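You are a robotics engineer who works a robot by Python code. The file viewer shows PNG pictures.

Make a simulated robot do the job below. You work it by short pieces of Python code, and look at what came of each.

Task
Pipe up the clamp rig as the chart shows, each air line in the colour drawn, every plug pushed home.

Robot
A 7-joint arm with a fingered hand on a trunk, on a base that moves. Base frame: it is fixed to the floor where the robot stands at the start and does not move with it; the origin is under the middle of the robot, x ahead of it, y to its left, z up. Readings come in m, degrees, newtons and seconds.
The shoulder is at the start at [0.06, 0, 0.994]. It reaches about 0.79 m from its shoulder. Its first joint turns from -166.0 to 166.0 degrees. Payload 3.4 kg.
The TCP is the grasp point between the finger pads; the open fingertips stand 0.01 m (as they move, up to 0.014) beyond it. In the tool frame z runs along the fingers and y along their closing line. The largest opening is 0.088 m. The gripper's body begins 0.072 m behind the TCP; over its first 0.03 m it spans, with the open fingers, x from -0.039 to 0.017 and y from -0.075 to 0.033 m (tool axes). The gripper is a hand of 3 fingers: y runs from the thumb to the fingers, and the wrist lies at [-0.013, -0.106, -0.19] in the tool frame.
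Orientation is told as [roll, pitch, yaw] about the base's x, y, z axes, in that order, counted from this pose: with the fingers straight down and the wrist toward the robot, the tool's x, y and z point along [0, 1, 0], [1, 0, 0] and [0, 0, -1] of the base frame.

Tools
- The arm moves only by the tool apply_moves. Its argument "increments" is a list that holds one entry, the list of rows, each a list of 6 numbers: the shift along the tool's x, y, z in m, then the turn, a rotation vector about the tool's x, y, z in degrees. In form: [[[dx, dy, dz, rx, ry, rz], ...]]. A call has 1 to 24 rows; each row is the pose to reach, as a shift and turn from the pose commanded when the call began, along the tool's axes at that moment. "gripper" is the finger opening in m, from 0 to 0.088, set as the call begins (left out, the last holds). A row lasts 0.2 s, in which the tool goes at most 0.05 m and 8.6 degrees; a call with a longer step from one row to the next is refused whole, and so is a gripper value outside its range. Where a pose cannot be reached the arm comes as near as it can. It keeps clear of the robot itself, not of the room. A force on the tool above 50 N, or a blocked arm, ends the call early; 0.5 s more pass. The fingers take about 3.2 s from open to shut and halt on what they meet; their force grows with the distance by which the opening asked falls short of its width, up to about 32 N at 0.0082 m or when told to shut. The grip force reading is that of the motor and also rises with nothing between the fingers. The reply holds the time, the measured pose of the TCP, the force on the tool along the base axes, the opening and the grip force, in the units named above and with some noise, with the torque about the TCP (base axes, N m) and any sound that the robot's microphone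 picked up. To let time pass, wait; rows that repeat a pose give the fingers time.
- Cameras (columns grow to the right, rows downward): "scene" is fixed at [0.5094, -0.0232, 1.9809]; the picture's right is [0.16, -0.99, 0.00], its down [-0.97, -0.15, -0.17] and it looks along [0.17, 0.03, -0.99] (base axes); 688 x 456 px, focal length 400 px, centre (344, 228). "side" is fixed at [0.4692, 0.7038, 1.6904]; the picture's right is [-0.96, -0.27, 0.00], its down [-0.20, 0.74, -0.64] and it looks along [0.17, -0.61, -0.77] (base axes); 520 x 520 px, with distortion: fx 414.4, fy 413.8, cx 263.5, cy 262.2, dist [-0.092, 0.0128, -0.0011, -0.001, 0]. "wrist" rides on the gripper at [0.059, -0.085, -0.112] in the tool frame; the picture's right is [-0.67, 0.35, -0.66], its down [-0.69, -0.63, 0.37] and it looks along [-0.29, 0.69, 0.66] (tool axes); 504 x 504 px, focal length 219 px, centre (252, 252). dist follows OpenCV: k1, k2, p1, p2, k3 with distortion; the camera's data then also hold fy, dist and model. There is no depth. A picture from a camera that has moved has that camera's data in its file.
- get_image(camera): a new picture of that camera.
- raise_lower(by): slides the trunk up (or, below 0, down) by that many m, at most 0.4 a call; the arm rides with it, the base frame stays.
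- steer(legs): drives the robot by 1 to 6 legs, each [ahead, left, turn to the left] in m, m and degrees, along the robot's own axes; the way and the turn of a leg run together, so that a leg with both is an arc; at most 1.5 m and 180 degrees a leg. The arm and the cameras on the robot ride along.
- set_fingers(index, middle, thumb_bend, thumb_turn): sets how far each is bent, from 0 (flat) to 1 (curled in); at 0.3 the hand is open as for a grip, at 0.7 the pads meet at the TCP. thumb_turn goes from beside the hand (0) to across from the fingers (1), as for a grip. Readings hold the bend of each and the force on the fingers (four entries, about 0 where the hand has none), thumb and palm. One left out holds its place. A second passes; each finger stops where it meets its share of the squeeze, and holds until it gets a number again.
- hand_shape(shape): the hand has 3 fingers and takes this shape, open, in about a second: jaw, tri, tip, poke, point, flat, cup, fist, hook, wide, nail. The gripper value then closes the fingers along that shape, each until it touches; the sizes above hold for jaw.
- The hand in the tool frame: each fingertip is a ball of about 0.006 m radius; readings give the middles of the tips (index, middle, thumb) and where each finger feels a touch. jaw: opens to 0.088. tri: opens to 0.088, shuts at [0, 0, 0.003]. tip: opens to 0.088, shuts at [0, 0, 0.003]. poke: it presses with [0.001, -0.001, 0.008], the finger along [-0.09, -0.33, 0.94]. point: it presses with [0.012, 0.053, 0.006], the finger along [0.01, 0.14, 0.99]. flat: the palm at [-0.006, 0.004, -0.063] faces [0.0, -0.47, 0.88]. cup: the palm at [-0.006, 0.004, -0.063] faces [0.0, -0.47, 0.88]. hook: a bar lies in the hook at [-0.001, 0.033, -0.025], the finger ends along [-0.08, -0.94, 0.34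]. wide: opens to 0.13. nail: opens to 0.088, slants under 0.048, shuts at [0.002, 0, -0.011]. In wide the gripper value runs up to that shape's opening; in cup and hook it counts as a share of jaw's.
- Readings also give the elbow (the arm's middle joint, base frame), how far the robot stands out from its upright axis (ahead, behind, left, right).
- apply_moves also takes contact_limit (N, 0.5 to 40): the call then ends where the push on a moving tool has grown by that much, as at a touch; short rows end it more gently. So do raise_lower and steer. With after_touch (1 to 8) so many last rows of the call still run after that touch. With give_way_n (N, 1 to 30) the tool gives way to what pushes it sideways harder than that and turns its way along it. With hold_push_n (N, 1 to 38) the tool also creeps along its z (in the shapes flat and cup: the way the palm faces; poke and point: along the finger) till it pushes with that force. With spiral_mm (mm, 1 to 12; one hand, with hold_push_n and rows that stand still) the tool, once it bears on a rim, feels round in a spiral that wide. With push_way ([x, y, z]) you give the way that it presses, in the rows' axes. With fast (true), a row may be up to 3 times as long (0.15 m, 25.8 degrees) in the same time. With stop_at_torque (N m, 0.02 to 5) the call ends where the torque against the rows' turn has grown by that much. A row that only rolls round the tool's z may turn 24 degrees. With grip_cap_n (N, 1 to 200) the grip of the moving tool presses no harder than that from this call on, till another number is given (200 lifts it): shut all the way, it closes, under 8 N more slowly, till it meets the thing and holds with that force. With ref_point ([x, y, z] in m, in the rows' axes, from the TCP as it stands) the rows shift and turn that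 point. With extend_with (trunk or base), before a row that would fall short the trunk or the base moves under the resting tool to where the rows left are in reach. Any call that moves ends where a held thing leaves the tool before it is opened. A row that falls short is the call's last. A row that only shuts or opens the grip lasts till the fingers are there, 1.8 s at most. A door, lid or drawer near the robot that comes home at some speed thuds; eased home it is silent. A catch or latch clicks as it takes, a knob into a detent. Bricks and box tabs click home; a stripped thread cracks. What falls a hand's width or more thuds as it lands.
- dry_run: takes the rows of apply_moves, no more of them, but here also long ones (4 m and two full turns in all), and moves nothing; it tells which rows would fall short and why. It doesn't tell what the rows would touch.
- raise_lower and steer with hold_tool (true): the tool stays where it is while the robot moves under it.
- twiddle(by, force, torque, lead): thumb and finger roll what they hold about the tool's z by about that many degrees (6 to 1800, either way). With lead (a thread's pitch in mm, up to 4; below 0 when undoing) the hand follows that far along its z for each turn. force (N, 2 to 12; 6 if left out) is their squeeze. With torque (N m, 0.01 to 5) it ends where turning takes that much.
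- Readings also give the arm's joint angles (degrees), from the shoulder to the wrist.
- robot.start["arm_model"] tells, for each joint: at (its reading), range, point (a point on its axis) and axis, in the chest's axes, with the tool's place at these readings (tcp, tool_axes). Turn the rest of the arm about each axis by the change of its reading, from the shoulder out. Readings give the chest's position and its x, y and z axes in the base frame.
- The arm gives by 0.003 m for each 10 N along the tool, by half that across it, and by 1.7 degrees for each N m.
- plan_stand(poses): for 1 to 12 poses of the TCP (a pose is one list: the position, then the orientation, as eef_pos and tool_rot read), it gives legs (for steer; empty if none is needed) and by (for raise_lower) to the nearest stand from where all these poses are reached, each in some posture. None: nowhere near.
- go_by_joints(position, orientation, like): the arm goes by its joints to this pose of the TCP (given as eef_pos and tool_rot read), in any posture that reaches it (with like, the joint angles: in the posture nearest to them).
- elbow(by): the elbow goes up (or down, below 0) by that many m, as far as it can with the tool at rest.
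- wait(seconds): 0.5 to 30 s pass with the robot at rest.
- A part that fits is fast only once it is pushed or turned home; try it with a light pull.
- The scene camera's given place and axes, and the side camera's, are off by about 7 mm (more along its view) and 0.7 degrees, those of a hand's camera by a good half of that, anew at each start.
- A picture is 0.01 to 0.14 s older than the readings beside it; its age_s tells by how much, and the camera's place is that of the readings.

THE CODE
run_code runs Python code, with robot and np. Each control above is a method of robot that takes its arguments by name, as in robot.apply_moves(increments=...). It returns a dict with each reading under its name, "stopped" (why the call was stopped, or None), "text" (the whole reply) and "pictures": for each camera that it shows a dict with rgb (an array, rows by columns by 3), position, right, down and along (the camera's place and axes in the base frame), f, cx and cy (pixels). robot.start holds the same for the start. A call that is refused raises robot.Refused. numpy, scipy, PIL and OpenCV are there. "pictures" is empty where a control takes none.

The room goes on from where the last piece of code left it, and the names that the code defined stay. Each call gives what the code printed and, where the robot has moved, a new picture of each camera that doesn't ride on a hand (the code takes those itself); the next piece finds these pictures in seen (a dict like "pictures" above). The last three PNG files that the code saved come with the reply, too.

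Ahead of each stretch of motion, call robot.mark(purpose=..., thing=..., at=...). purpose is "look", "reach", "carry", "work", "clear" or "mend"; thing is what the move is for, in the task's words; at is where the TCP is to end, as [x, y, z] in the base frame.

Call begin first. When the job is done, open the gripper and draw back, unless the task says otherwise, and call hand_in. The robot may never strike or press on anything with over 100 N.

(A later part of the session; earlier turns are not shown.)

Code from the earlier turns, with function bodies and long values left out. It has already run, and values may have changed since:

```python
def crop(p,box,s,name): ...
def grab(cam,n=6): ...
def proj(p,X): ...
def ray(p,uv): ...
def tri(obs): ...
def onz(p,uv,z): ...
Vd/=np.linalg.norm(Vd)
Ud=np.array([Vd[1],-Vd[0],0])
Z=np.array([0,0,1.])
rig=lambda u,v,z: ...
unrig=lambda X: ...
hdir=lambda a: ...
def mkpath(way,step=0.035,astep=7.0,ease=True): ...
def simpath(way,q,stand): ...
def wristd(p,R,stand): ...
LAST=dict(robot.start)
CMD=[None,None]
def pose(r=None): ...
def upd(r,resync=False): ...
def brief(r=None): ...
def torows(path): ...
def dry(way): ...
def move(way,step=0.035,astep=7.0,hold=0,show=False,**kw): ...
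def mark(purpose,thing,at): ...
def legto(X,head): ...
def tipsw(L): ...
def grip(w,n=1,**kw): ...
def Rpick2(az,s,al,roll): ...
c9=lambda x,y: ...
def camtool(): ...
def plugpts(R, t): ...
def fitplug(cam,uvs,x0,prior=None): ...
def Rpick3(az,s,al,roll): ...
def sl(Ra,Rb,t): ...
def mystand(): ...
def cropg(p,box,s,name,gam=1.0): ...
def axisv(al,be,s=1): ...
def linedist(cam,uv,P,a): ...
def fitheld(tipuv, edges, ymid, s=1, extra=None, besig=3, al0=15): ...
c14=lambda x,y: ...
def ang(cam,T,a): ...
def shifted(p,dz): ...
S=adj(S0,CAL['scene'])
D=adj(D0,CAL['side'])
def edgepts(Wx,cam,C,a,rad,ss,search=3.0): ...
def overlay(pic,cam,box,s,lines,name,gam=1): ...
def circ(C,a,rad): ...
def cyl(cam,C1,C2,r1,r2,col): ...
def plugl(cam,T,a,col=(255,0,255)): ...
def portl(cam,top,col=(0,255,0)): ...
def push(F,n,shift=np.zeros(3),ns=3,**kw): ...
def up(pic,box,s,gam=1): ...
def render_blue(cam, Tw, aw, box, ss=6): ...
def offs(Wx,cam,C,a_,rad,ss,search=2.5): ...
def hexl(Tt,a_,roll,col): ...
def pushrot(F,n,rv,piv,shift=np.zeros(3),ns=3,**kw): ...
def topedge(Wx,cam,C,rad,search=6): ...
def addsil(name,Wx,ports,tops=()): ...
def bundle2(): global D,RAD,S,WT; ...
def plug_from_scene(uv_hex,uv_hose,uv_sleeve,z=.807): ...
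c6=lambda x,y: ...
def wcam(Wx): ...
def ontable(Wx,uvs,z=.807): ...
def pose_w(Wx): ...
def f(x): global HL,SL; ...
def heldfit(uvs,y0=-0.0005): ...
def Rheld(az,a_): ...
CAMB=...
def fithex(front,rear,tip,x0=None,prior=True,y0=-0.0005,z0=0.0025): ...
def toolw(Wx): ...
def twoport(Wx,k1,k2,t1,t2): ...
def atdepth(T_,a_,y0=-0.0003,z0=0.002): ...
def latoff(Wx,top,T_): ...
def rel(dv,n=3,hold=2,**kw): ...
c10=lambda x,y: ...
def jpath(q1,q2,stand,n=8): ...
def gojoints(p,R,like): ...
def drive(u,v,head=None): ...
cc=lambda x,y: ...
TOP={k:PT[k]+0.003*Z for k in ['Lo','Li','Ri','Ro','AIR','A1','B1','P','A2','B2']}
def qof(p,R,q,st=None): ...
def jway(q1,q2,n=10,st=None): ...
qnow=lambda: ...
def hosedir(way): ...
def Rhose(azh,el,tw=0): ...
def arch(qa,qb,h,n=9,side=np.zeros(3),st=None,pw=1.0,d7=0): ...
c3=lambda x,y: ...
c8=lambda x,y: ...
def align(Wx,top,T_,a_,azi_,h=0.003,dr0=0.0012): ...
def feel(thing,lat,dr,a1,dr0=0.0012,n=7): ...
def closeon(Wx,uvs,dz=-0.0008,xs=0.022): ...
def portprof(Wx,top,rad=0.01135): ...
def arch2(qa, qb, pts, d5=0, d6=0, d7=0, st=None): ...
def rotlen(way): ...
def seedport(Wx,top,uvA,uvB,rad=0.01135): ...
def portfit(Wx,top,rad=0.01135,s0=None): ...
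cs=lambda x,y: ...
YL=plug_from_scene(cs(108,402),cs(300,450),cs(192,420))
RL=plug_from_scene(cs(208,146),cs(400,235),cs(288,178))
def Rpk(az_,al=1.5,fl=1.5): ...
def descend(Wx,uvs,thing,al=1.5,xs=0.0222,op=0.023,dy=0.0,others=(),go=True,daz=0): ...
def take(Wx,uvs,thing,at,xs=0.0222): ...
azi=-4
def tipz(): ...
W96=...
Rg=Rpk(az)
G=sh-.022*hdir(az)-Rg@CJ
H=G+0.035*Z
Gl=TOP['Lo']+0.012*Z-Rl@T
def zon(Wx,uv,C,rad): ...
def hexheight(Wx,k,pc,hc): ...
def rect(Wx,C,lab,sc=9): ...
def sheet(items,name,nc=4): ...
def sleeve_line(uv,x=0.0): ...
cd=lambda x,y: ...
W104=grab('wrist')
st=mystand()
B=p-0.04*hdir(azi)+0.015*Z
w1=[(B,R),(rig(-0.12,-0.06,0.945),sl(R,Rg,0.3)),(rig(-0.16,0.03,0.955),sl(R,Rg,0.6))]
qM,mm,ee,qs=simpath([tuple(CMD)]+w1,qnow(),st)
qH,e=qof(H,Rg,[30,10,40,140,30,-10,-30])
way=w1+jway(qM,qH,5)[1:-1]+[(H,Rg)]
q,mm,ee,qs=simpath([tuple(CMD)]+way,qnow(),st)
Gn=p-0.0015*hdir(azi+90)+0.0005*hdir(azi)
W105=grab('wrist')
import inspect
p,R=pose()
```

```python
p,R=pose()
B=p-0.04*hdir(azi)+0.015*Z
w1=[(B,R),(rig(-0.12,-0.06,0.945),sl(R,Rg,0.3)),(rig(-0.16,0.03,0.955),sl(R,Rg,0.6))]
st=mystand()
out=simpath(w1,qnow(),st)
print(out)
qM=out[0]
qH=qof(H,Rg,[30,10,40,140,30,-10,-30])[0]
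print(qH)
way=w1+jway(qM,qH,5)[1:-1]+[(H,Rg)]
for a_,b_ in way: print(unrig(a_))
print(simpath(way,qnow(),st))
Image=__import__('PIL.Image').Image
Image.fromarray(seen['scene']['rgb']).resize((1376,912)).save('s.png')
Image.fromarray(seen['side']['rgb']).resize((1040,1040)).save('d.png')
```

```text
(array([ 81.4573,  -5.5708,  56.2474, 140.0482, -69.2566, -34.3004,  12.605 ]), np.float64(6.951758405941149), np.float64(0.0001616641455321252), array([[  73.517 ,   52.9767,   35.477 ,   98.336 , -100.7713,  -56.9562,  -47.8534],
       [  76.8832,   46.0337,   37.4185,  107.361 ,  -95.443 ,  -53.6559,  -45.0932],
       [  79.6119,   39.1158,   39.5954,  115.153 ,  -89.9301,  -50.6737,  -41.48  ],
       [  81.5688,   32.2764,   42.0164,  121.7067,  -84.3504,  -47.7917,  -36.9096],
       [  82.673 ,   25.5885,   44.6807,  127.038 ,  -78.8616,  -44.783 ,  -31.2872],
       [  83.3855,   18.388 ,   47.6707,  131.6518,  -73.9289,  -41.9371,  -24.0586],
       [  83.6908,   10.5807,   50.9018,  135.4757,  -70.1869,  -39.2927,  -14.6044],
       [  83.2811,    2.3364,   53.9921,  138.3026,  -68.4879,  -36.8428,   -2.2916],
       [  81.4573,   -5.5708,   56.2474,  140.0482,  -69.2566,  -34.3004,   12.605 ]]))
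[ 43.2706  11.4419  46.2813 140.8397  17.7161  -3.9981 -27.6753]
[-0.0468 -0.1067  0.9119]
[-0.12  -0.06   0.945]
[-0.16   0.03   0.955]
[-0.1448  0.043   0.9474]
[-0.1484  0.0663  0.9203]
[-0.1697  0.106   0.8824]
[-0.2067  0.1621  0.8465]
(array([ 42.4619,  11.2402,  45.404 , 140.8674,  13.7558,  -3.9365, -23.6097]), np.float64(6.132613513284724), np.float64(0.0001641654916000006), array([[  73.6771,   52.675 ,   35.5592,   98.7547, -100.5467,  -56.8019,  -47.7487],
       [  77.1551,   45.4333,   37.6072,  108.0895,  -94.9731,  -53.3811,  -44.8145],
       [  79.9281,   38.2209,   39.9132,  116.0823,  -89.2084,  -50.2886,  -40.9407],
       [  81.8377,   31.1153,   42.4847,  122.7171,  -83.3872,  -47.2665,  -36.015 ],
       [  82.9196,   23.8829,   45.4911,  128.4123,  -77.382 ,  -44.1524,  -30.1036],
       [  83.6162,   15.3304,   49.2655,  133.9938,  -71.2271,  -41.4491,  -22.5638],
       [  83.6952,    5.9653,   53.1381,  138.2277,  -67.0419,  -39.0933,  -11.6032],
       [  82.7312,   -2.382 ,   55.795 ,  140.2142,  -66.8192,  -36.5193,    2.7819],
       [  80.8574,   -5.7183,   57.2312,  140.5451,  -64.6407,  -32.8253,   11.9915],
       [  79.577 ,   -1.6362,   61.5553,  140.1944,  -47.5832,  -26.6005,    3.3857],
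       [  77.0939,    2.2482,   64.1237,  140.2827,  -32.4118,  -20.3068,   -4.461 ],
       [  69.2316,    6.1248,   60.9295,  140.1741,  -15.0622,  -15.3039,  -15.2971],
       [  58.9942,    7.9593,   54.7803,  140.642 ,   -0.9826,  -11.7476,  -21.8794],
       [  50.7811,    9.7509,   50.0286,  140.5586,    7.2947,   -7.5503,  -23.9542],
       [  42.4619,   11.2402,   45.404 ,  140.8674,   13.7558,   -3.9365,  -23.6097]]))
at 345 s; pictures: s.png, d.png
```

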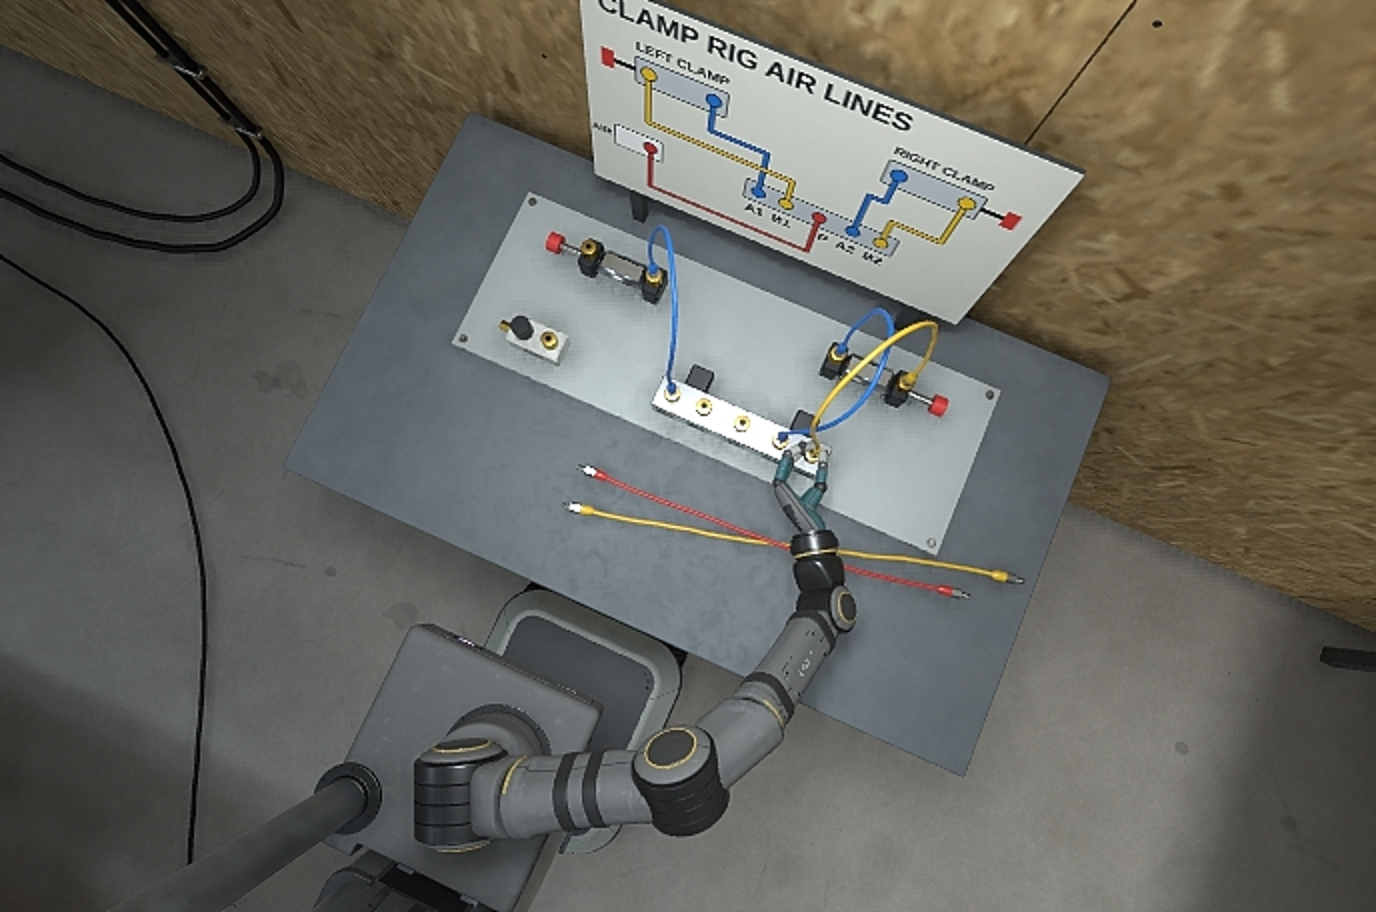

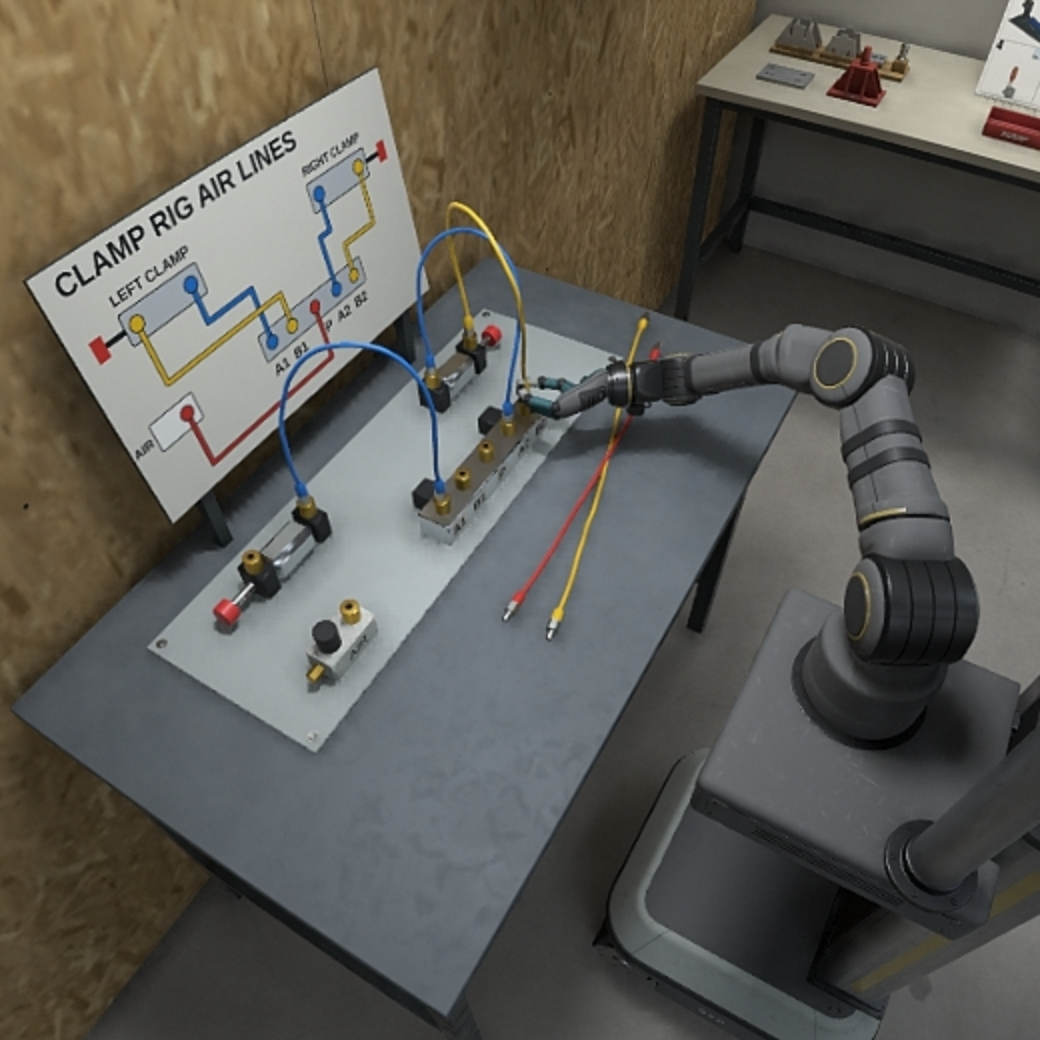

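```python
p,R=pose()
mark('clear','yellow air line plug in B2',p-0.04*hdir(azi)+0.015*Z)
r=rel(-0.006*Z,n=2,hold=1,gripper=0.032,grip_cap_n=10)
print(r['text'][:400] if isinstance(r,dict) else r)
p,R=pose(); print(unrig(p))
W=grab('wrist'); cropg(W,(150,200,310,360),6,'a.png',0.8)
```

```text
t 345.7 stop None rig [-0.0082 -0.1082  0.8936] rot [-86.9, 1.8, 71.2] F [-0.8, 0.8, -0.3] w 0.0319 gf 0.1 ff [0.1, 0.1, 0.1, 0.0, 0.0, 0.0] q [62.7, 67.7, 32.5, 75.5, -106.6, -59.6, -46.5]
  meanF None []
clock: 345.7
eef_pos: [0.7127, -0.1692, 0.8936]
tool_rot: [-86.9, 1.8, 71.2]
contact_force: [-0.8, 0.8, -0.3]
torque: [-0.02, 0.01, -0.01]
grip_width: 0.0319
gripper_force: 0.1
shape: jaw
bend: [0.55, 0.55, 0.56, 1.0]
finger forces: [0.1, 0.1, 0.1, 0.0, 0.0, 0.0]
fingertips: [[0.0041, 0.0214, 0.003], [-0.0092, 0.0219, 0.0033], [0.0002, -0.0222, 0.0036]]
joint angles: [62.7, 67.7, 32.5, 75.5, -106.
[-0.0082 -0.1082  0.8936]
at 346 s; pictures: scene, side, a.png
```

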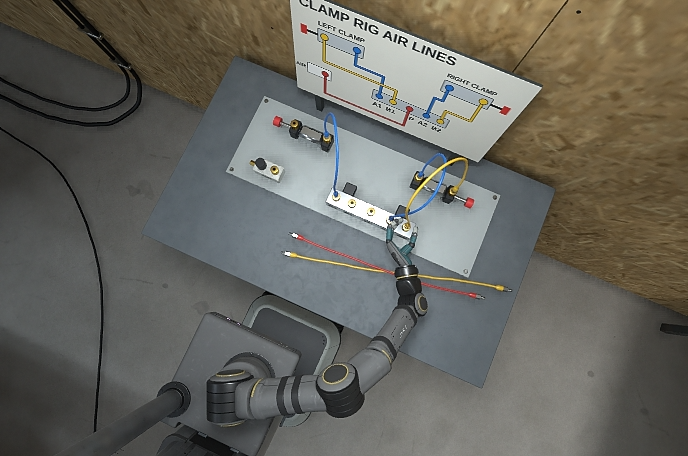

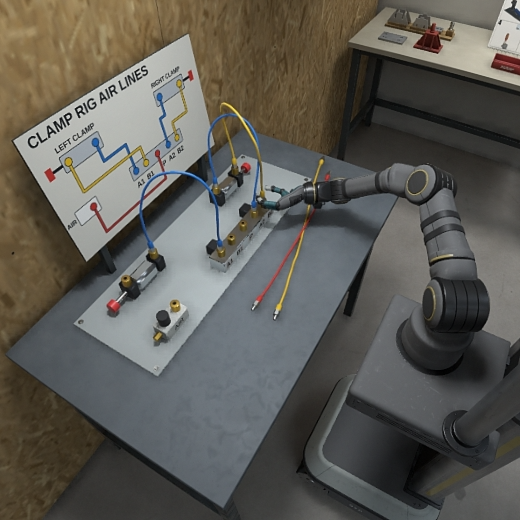

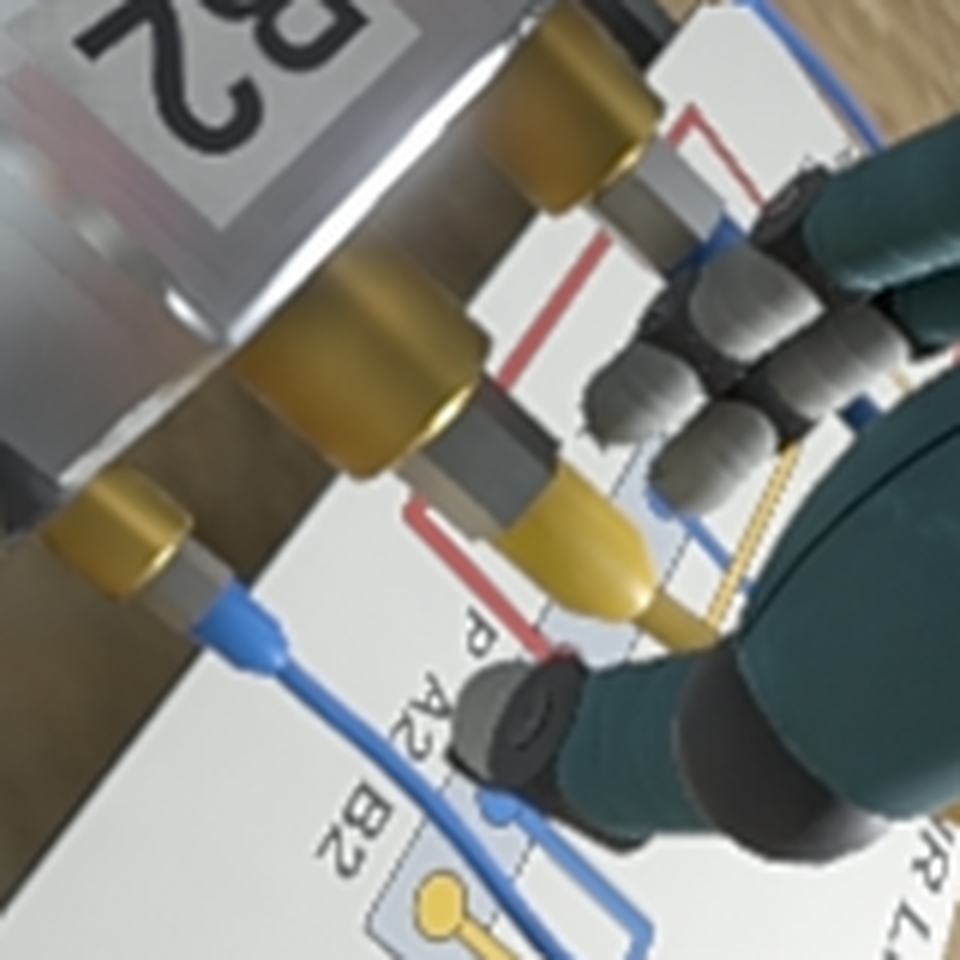

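```python
WB2=W
CMD[0]=pose()[0]
p,R=pose()
B=p-0.04*hdir(azi)+0.015*Z
r=move([(B,R)],step=0.02)
mark('reach','yellow air line, left plug',G)
w1=[(rig(-0.12,-0.06,0.945),sl(R,Rg,0.3)),(rig(-0.16,0.03,0.955),sl(R,Rg,0.6))]
qM=simpath(w1,qnow(),st)[0]
way=w1+jway(qM,qH,5)[1:-1]+[(H,Rg)]
o=simpath(way,qnow(),st); print(o[0],o[1],o[2])
assert o[2]<0.002 and abs(o[0][4])<60
r=move(way,step=0.033,astep=6.5,hold=1)
W=grab('wrist'); cropg(W,(150,230,280,360),9,'a.png',0.8)
```

```text
t 347.0 stop None rig [-0.0481 -0.105   0.9092] rot [-87.0, 1.8, 71.1] F [-0.7, -0.1, 1.2] w 0.0324 gf 0.0 ff [0.0, 0.1, 0.1, 0.0, 0.0, 0.0] q [68.8, 60.4, 32.9, 87.6, -104.9, -61.0, -50.7]
   off cmd [0.0001 0.0004 0.0006] [-0.0323 -0.0946 -0.0969]
[ 43.0656  11.3617  46.0235 140.8684  15.7531  -3.9761 -25.6975] 5.90304484990952 0.0001865668005853542
t 351.7 stop None rig [-0.2059  0.1625  0.8463] rot [1.6, 1.6, -4.8] F [-0.6, 0.4, -0.1] w 0.0324 gf 0.0 ff [0.0, 0.0, 0.0, 0.0, 0.0, 0.0] q [40.1, 11.6, 42.9, 140.2, 14.0, -3.6, -23.8]
   off cmd [ 0.0009  0.0002 -0.0002] [ 0.1079  0.0913 -0.0687]
at 352 s; pictures: scene, side, a.png
```

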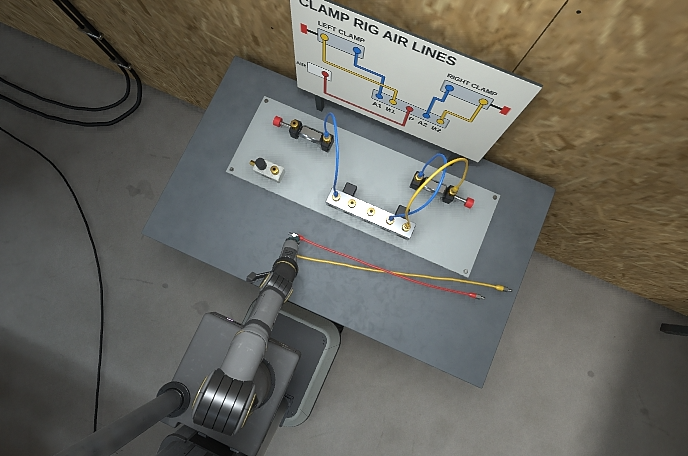

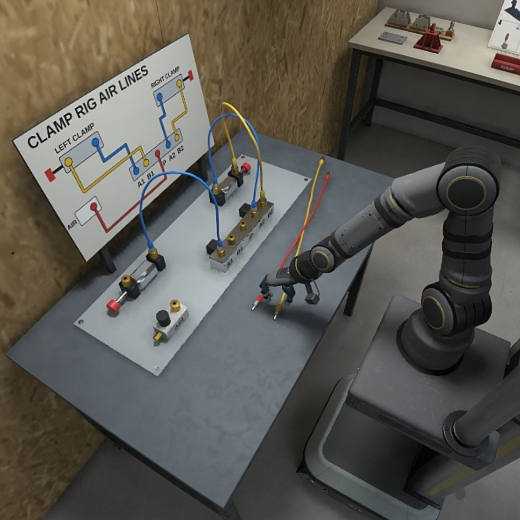

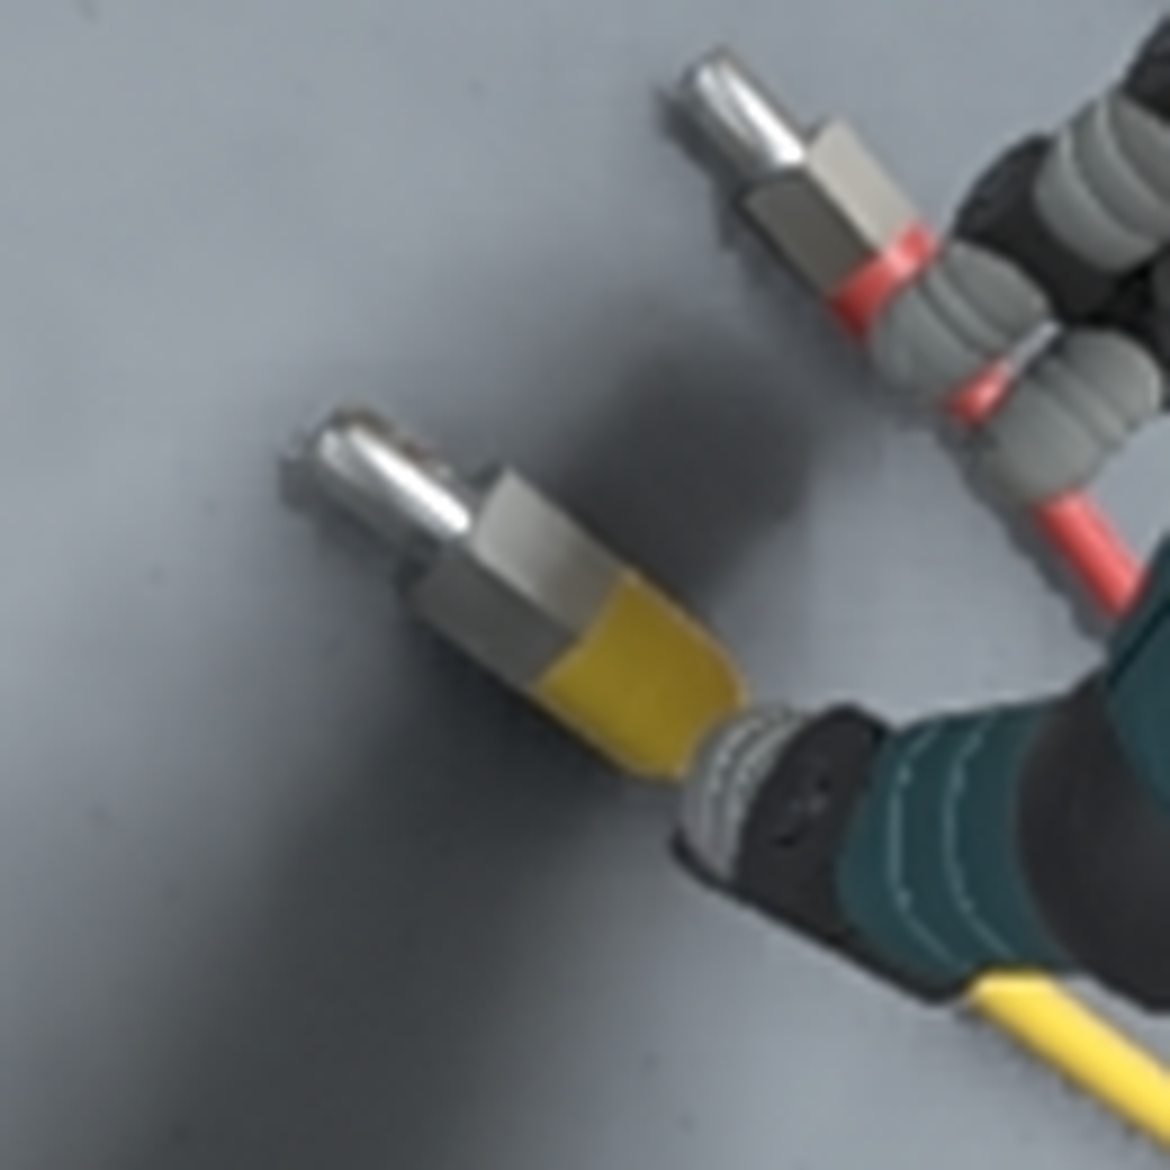

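```python
uvs=[cc(412,590),cc(467,538),cc(508,470),cc(533,688),cc(587,638),cc(630,572),cc(325,430)]
o=descend(W,uvs,'yellow air line, left plug',dy=-0.0008,others=[cc(1080,545),cc(890,280)],go=False)
print(o, unrig(o[0]))
Wh_yl=W
```

```text
shoulder [0.5908 0.1621 0.8069] axis [ 0.0463  0.9989 -0.0023] eul [-178.3779    0.1328   87.3454] rms 1.066145543308071
rig [-0.21    0.1814  0.8069] az 102.02062759157897
clearance [0.044  0.0402 0.0773]
(array([0.5908, 0.1621, 0.8069]), np.float64(102.02062759157897)) [-0.21    0.1814  0.8069]
at 352 s; pictures: none, as the robot has not moved
```

```python
sh,az=descend(W,uvs,'yellow air line, left plug',dy=-0.0008,others=[cc(1080,545),cc(890,280)],daz=-0.5)
W=grab('wrist'); cropg(W,(170,230,300,360),9,'a.png',0.8)
```

```text
shoulder [0.5908 0.1621 0.8069] axis [ 0.0463  0.9989 -0.0023] eul [-178.3779    0.1328   87.3454] rms 1.066145543308071
rig [-0.21    0.1814  0.8069] az 102.02062759157897
clearance [0.0439 0.0402 0.0773]
cmd-meas [-0.0006 -0.0001  0.0002]
t 353.1 stop None rig [-0.2055  0.1592  0.811 ] rot [1.4, 1.7, -3.4] F [-0.2, -0.4, 0.6] w 0.0223 gf 0.0 ff [0.0, 0.0, 0.1, 0.1, 0.1, 0.0] q [36.0, 20.5, 37.3, 139.4, 12.1, -10.4, -27.7]
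   off cmd [-0.0004 -0.0003 -0.0008] [-0.0884  0.2054 -0.2426]
t 354.1 stop None rig [-0.2064  0.1584  0.8103] rot [1.4, 1.6, -3.4] F [0.5, -0.5, 2.0] w 0.0234 gf 0.0 ff [1.2, 1.5, 0.1, 0.1, 0.1, 0.0] q [35.6, 21.1, 36.9, 139.4, 12.1, -11.1, -27.9]
  meanF [0.29, -0.49, 1.52] touch [[0.0084, 0.0175, 0.0103], [-0.0112, 0.0168, 0.0088], None] | []
at 354 s; pictures: scene, side, a.png
```

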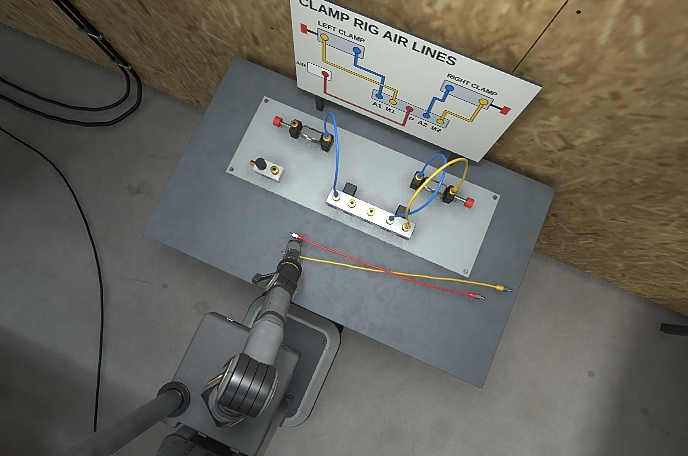

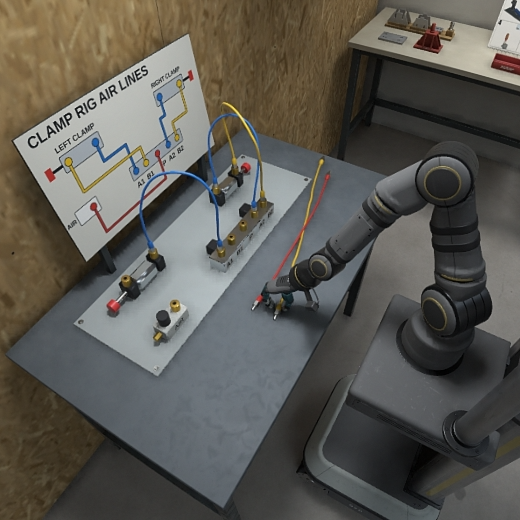

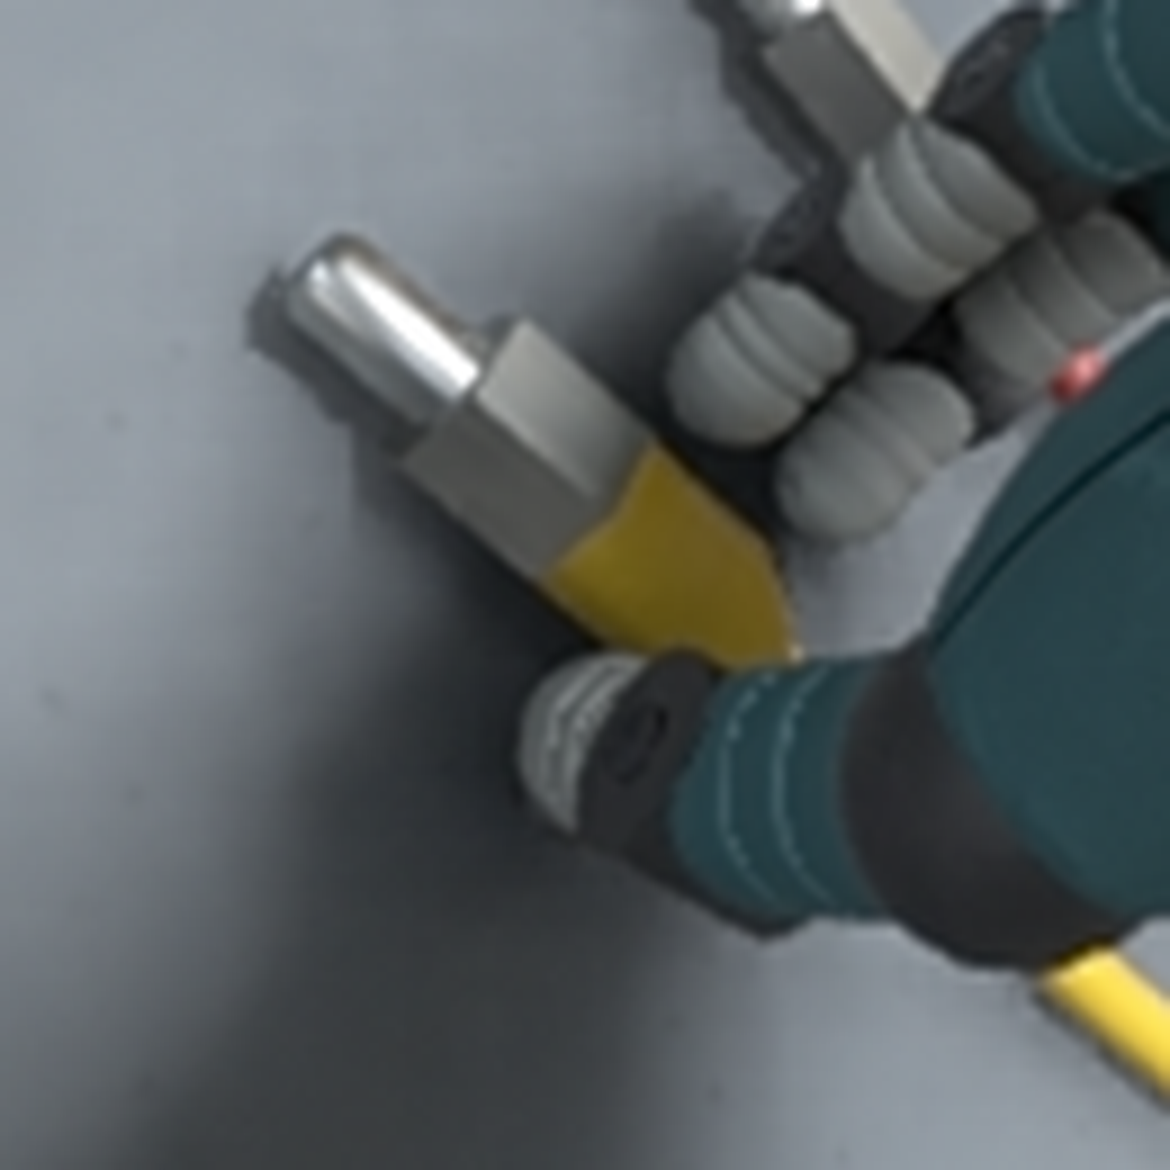

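```python
uvs=[c9(402,462),c9(470,395),c9(523,320),c9(543,577),c9(607,512),c9(655,442),c9(310,258)]
o=take(W,uvs,'yellow air line, left plug',Gl)
W=grab('wrist'); cropg(W,(170,215,300,345),9,'a.png',0.8)
```

```text
shoulder [0.5895 0.1631 0.8069] axis [ 0.0401  0.9992 -0.0035] eul [178.0713   0.1985  87.7041] rms 0.9485973972412993
rig [-0.2116  0.182   0.8069] az 102.3793279540044
shoulder in tool [ 0.0236 -0.0005  0.0042] [ 0.9995 -0.0185  0.0243]
t 355.0 stop None rig [-0.2052  0.16    0.8083] rot [1.4, 1.6, -3.4] F [0.7, -1.2, 2.8] w 0.0184 gf 9.6 ff [6.6, 0.7, 0.0, 0.0, 5.4, 0.0] q [35.2, 21.1, 36.7, 139.4, 12.3, -11.1, -27.9]
  meanF [0.13, -0.8, 2.47] touch [[0.0059, 0.0112, 0.0043], [-0.0076, 0.0094, 0.0011], [0.0004, -0.0051, 0.0035]] | []
t 355.8 stop None rig [-0.2049  0.1601  0.8082] rot [1.4, 1.6, -3.4] F [1.2, -0.6, 3.1] w 0.0171 gf 10.6 ff [6.5, 1.6, 0.0, 0.1, 5.3, 0.1] q [35.1, 21.2, 36.6, 139.4, 12.4, -11.2, -27.9]
  meanF [1.33, -0.84, 3.36] []
[[0.0054, 0.0139, 0.0027], [-0.009, 0.0129, 0.0017], [-0.0001, -0.0085, 0.0008]] [[0.0053, 0.0112, 0.0043], [-0.0096, 0.0088, 0.0046], [0.0005, -0.0043, 0.0023]]
t 357.1 stop None rig [-0.2059  0.1599  0.8277] rot [1.4, 1.7, -3.4] F [0.6, -0.3, -1.1] w 0.0154 gf 10.6 ff [4.5, 0.9, 0.0, 0.1, 5.3, 0.1] q [38.6, 16.6, 40.2, 139.7, 11.7, -7.0, -25.6]
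   off cmd [-0.001   0.0001 -0.0005] [-0.0884  0.2054 -0.2426]
[[0.0054, 0.0139, 0.0027], [-0.0091, 0.0124, 0.0021], [0.0005, -0.0096, 0.0014]] [[0.0051, 0.0095, 0.002], [-0.008, 0.0081, 0.0015], [0.0011, -0.0053, 0.0023]]
at 357 s; pictures: scene, side, a.png
```

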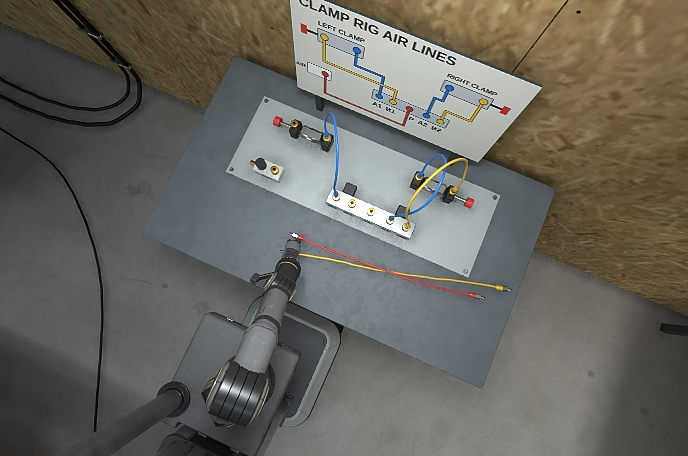

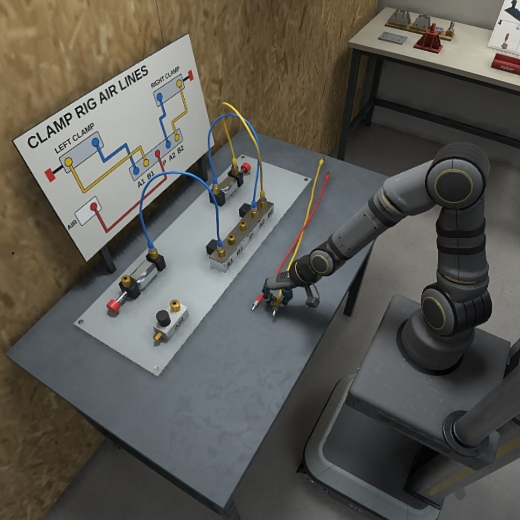

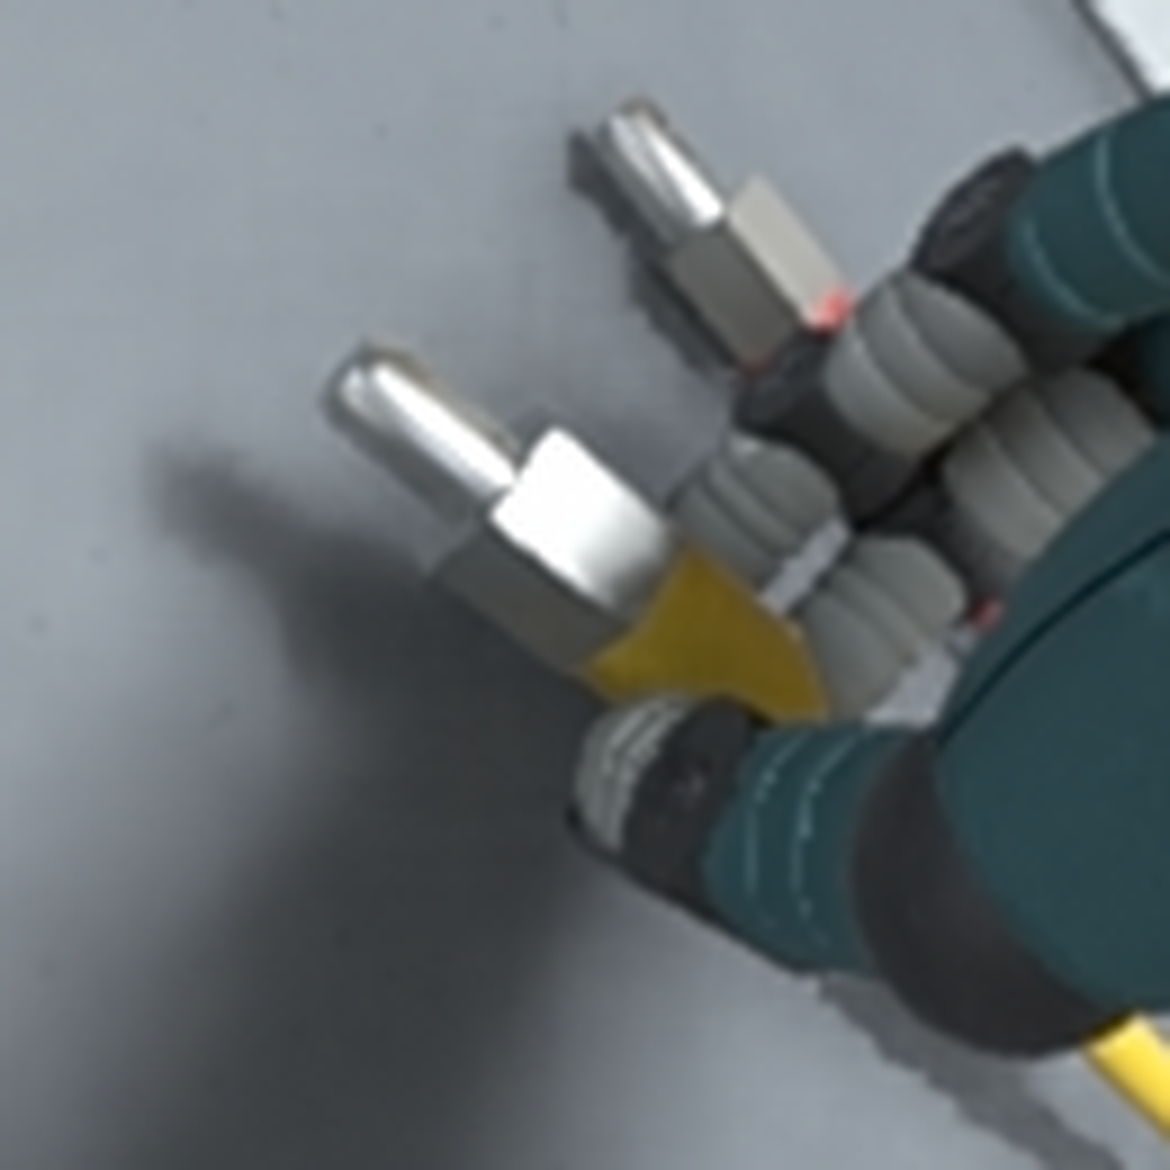

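```python
fr={0:c8(425,577),60:c8(492,518),120:c8(552,428)}
re={0:c8(572,672),60:c8(640,620),120:c8(688,540)}
T,a=fithex(fr,re,c8(348,365),prior=False)
print(T,a)
T=atdepth(T,a,0.002,0.0022); print(T)
print(unrig(Gl)); print(unrig(TOP['Lo']))
azi=-10
apr=axisv(3.5,-4); print(apr)
Rl=Rheld(azi,apr); Gl=TOP['Lo']+0.012*Z-Rl@np.array([0.038,0.001,0.002])
p,R=pose()
way=[(rig(-0.25,0.36,0.86),R),(rig(-0.28,0.59,0.88),sl(R,Rl,0.1)),(rig(-0.12,0.54,0.95),sl(R,Rl,0.45)),(rig(0.03,0.42,0.99),sl(R,Rl,0.85)),(Gl+0.06*Z-0.015*Ud+0.015*Vd,Rl),(Gl,Rl)]
o=simpath(way,qnow(),mystand()); print(o[0],o[1],o[2]); print(o[3][::3].round(0))
for pp,RR in way: 
    c=unrig(pp+CAMB@RR.T); print(unrig(pp),c.min(0),c.max(0))
```

```text
tip [0.0371 0.0022 0.0037] at x=0 [0.     0.005  0.0016] al 3.2 be -4.3 rms 1.37
[0.0371 0.0022 0.0037] [ 0.9956 -0.0752  0.0557]
[0.0373 0.0014 0.0026]
[0.1429 0.3117 0.9245]
[0.1441 0.3141 0.8755]
[ 0.9957 -0.0698  0.0609]
[ -8.337   66.1059   8.9643  62.7171 -24.0754 -38.5542 -74.0211] 21.317717192720252 7.620824311883763e-05
[[ -26.   18.   27.  126.  103.  -29.  -75.]
 [ -39.   34.   31.  102.  106.  -48.  -79.]
 [ -47.   45.   31.   84.  106.  -58.  -87.]
 [ -49.   46.   29.   79.  102.  -60.  -95.]
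 [ -47.   46.   26.   77.   97.  -58. -106.]
 [ -43.   45.   22.   77.   90.  -53. -114.]
 [ -41.   43.   18.   80.   80.  -47. -116.]
 [ -38.   41.   13.   84.   65.  -41. -113.]
 [ -34.   40.    9.   88.   45.  -37. -104.]
 [ -25.   43.    8.   87.   18.  -36.  -93.]
 [ -12.   52.    9.   74.  -13.  -35.  -79.]
 [  -8.   66.    9.   63.  -24.  -39.  -74.]]
[-0.25  0.36  0.86] [-0.3724  0.3841  0.9667] [-0.332   0.4181  1.0064]
[-0.28  0.59  0.88] [-0.4199  0.617   0.9692] [-0.3806  0.6501  1.0079]
[-0.12  0.54  0.95] [-0.2973  0.5526  0.9701] [-0.2677  0.5761  0.9972]
[0.03 0.42 0.99] [-0.1456  0.3629  0.929 ] [-0.1087  0.3992  0.9634]
[0.1288 0.3255 0.9854] [-0.0308  0.2379  0.9045] [0.008  0.2771 0.9417]
[0.1438 0.3105 0.9254] [-0.0158  0.2229  0.8445] [0.023  0.2621 0.8817]
at 357 s; pictures: none, as the robot has not moved
```

```python
mark('carry','yellow air line, plug to the left clamp outer port',Gl)
Rp=R
r=move(way[:2],step=0.03,astep=6,grip_cap_n=15)
print(r['fingertips'] if 'fingertips' in r else '', )
print(r['text'][:900])
Sx=grab('scene'); crop(Sx,(140,120,560,340),3,'s.png')
W=grab('wrist'); cropg(W,(170,215,300,345),6,'a.png',0.8)
```

```text
t 360.8 stop None rig [-0.2805  0.5913  0.8783] rot [-6.4, -3.5, 2.0] F [-0.7, 0.8, 0.2] w 0.0123 gf 15.0 ff [7.8, 2.8, 0.0, 0.0, 11.1, 0.1] q [-51.5, 44.4, 25.4, 81.8, 110.3, -55.6, -89.4]
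   off cmd [-0.0001  0.0014 -0.0017] [-0.2079  0.0236  0.0383]
[[0.0055, 0.0112, 0.0035], [-0.0091, 0.0124, 0.0021], [0.0003, -0.0085, 0.0005]]
clock: 360.8
eef_pos: [0.6265, 0.5765, 0.8783]
tool_rot: [-6.4, -3.5, 2.0]
contact_force: [-0.7, 0.8, 0.2]
torque: [0.02, -0.01, -0.01]
grip_width: 0.0123
gripper_force: 15.0
shape: jaw
bend: [0.64, 0.65, 0.66, 1.0]
finger forces: [7.8, 2.8, 0.0, 0.0, 11.1, 0.1]
fingertips: [[0.0055, 0.0112, 0.0035], [-0.0091, 0.0124, 0.0021], [0.0003, -0.0085, 0.0005]]
touch: [[0.0053, 0.0086, 0.0021], [-0.008, 0.0076, 0.0014], [-0.0001, -0.0047, 0.0031]]
joint angles: [-51.5, 44.4, 25.4, 81.8, 110.3, -55.6, -89.4]
elbow: [0.3858, 0.3243, 1.1969]
joints allow a turn about the tool's z of: [50.0, -60.0]
trunk travel left (down, up): [-0.507, 0.083]
robot x, y, heading: [0.1723, 0.207, -14.7]
stands out: [0.39, 0.256, 0.53, 0.277]
chest position: [0.1727, 0.2072, 1.0336]
chest axes: [[0.9672, -0.2539, 0.0004], [0.2539, 0.9672, -0.0014], [-0.0001, 0.0014, 1.0]]
at 361 s; pictures: scene, side, s.png, a.png
```

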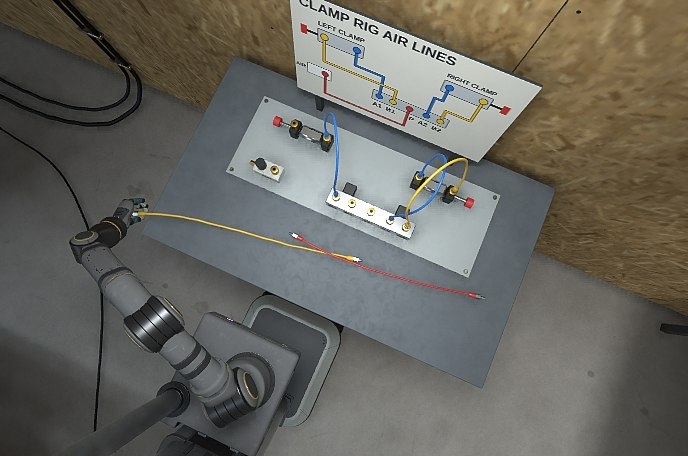

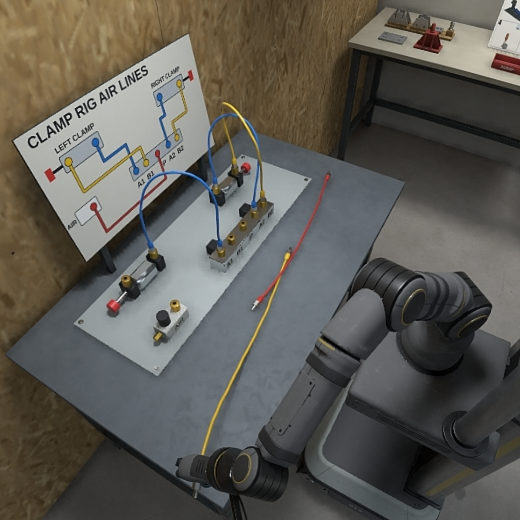

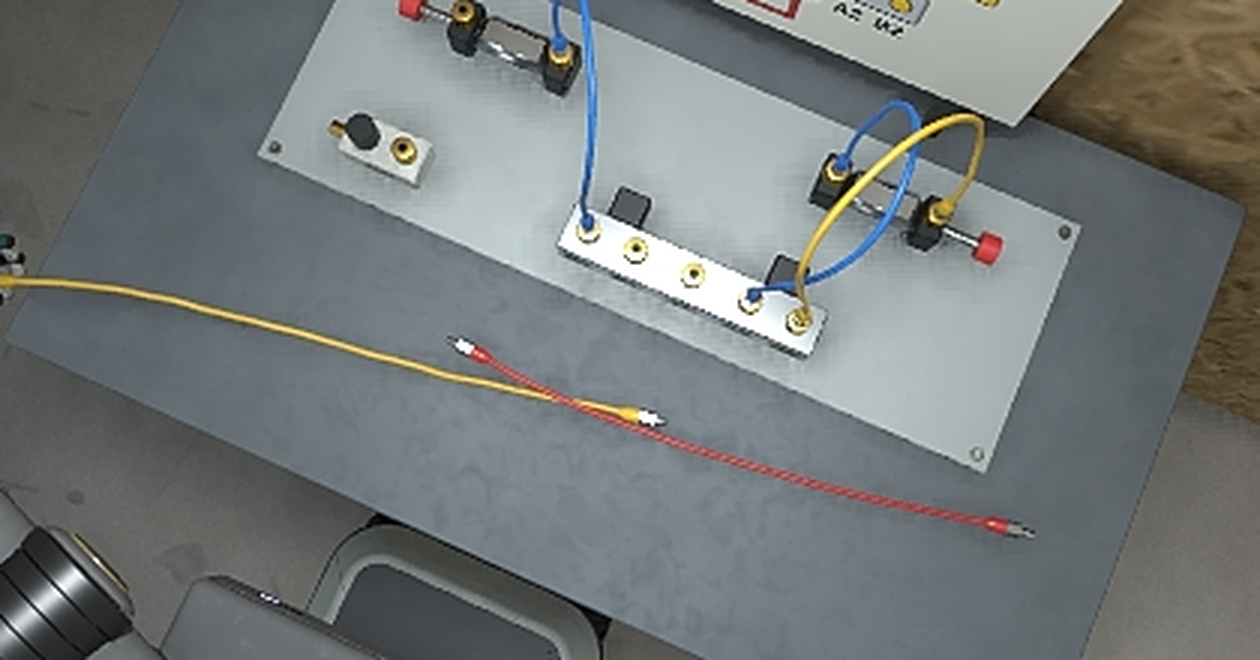

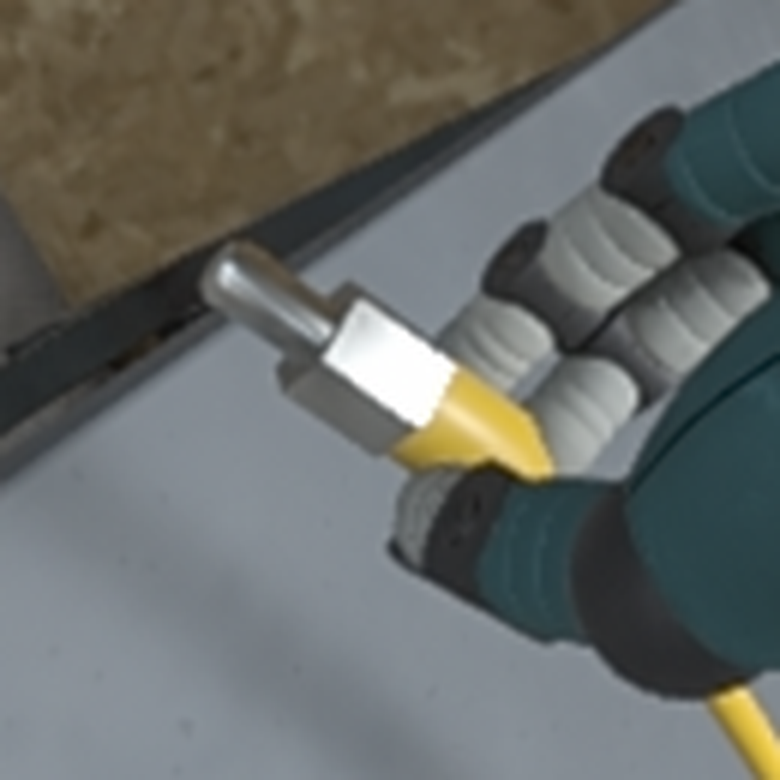

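```python
import cv2
Sx=grab('scene'); Dx=grab('side')
def mask(rgb,col):
    h=cv2.cvtColor(rgb,cv2.COLOR_RGB2HSV).astype(int)
    if col=='y': return (h[...,0]>15)&(h[...,0]<35)&(h[...,1]>110)&(h[...,2]>140)
    if col=='r': return ((h[...,0]<8)|(h[...,0]>170))&(h[...,1]>90)&(h[...,2]>110)
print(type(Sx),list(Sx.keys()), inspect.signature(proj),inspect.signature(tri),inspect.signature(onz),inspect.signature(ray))
ms=mask(Sx['rgb'],'y'); md=mask(Dx['rgb'],'y')
ps=[]
for x in range(146,352,10):
    ys=np.where(ms[205:270,x])[0]+205
    ys=ys[np.abs(ys-(213+(x-146)*0.22))<8]
    if len(ys): ps.append((x,ys.mean()))
yy,xx=np.where(md); sel=(yy>248)&(yy<460)&(xx>198)&(xx<295)&(np.abs(xx-(205+(455-yy)*0.41))<14)
pd=np.array([(xx[sel][yy[sel]==y].mean(),y) for y in np.unique(yy[sel])])
hp=[]
for uv in ps:
    best=None
    for z in np.arange(0.78,0.92,0.001):
        P=onz(S,uv,z); d=np.linalg.norm(pd-proj(D,P),axis=1).min()
        if best is None or d<best[0]: best=(d,P)
    hp.append(unrig(best[1])); print(uv,unrig(best[1]),round(best[0],1))
p,R=pose(); print('hose dir',unrig(p-R@a)-unrig(p))
for n_,uv in [('ytip',(665/3+140,420/3+120)),('cross',(555/3+140,398/3+120)),('redtip',(448/3+140,340/3+120)),('redR',(1035/3+140,533/3+120))]:
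    print(n_,unrig(onz(S,uv,0.806)))
```

```text
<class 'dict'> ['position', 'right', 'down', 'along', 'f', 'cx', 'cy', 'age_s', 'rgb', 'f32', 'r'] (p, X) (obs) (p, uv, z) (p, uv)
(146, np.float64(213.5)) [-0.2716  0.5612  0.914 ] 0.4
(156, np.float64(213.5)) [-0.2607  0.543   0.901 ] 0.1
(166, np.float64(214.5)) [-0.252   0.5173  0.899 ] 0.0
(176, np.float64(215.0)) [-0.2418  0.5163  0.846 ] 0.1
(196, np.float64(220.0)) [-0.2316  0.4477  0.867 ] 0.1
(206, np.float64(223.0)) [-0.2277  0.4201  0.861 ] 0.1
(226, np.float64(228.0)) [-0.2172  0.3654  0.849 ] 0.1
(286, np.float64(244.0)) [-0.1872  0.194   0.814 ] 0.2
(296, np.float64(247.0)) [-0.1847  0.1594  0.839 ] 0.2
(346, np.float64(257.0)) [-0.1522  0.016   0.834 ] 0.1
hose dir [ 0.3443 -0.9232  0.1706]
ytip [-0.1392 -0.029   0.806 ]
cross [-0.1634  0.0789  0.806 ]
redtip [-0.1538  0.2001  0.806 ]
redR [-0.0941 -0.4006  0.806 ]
at 361 s; pictures: none, as the robot has not moved
```

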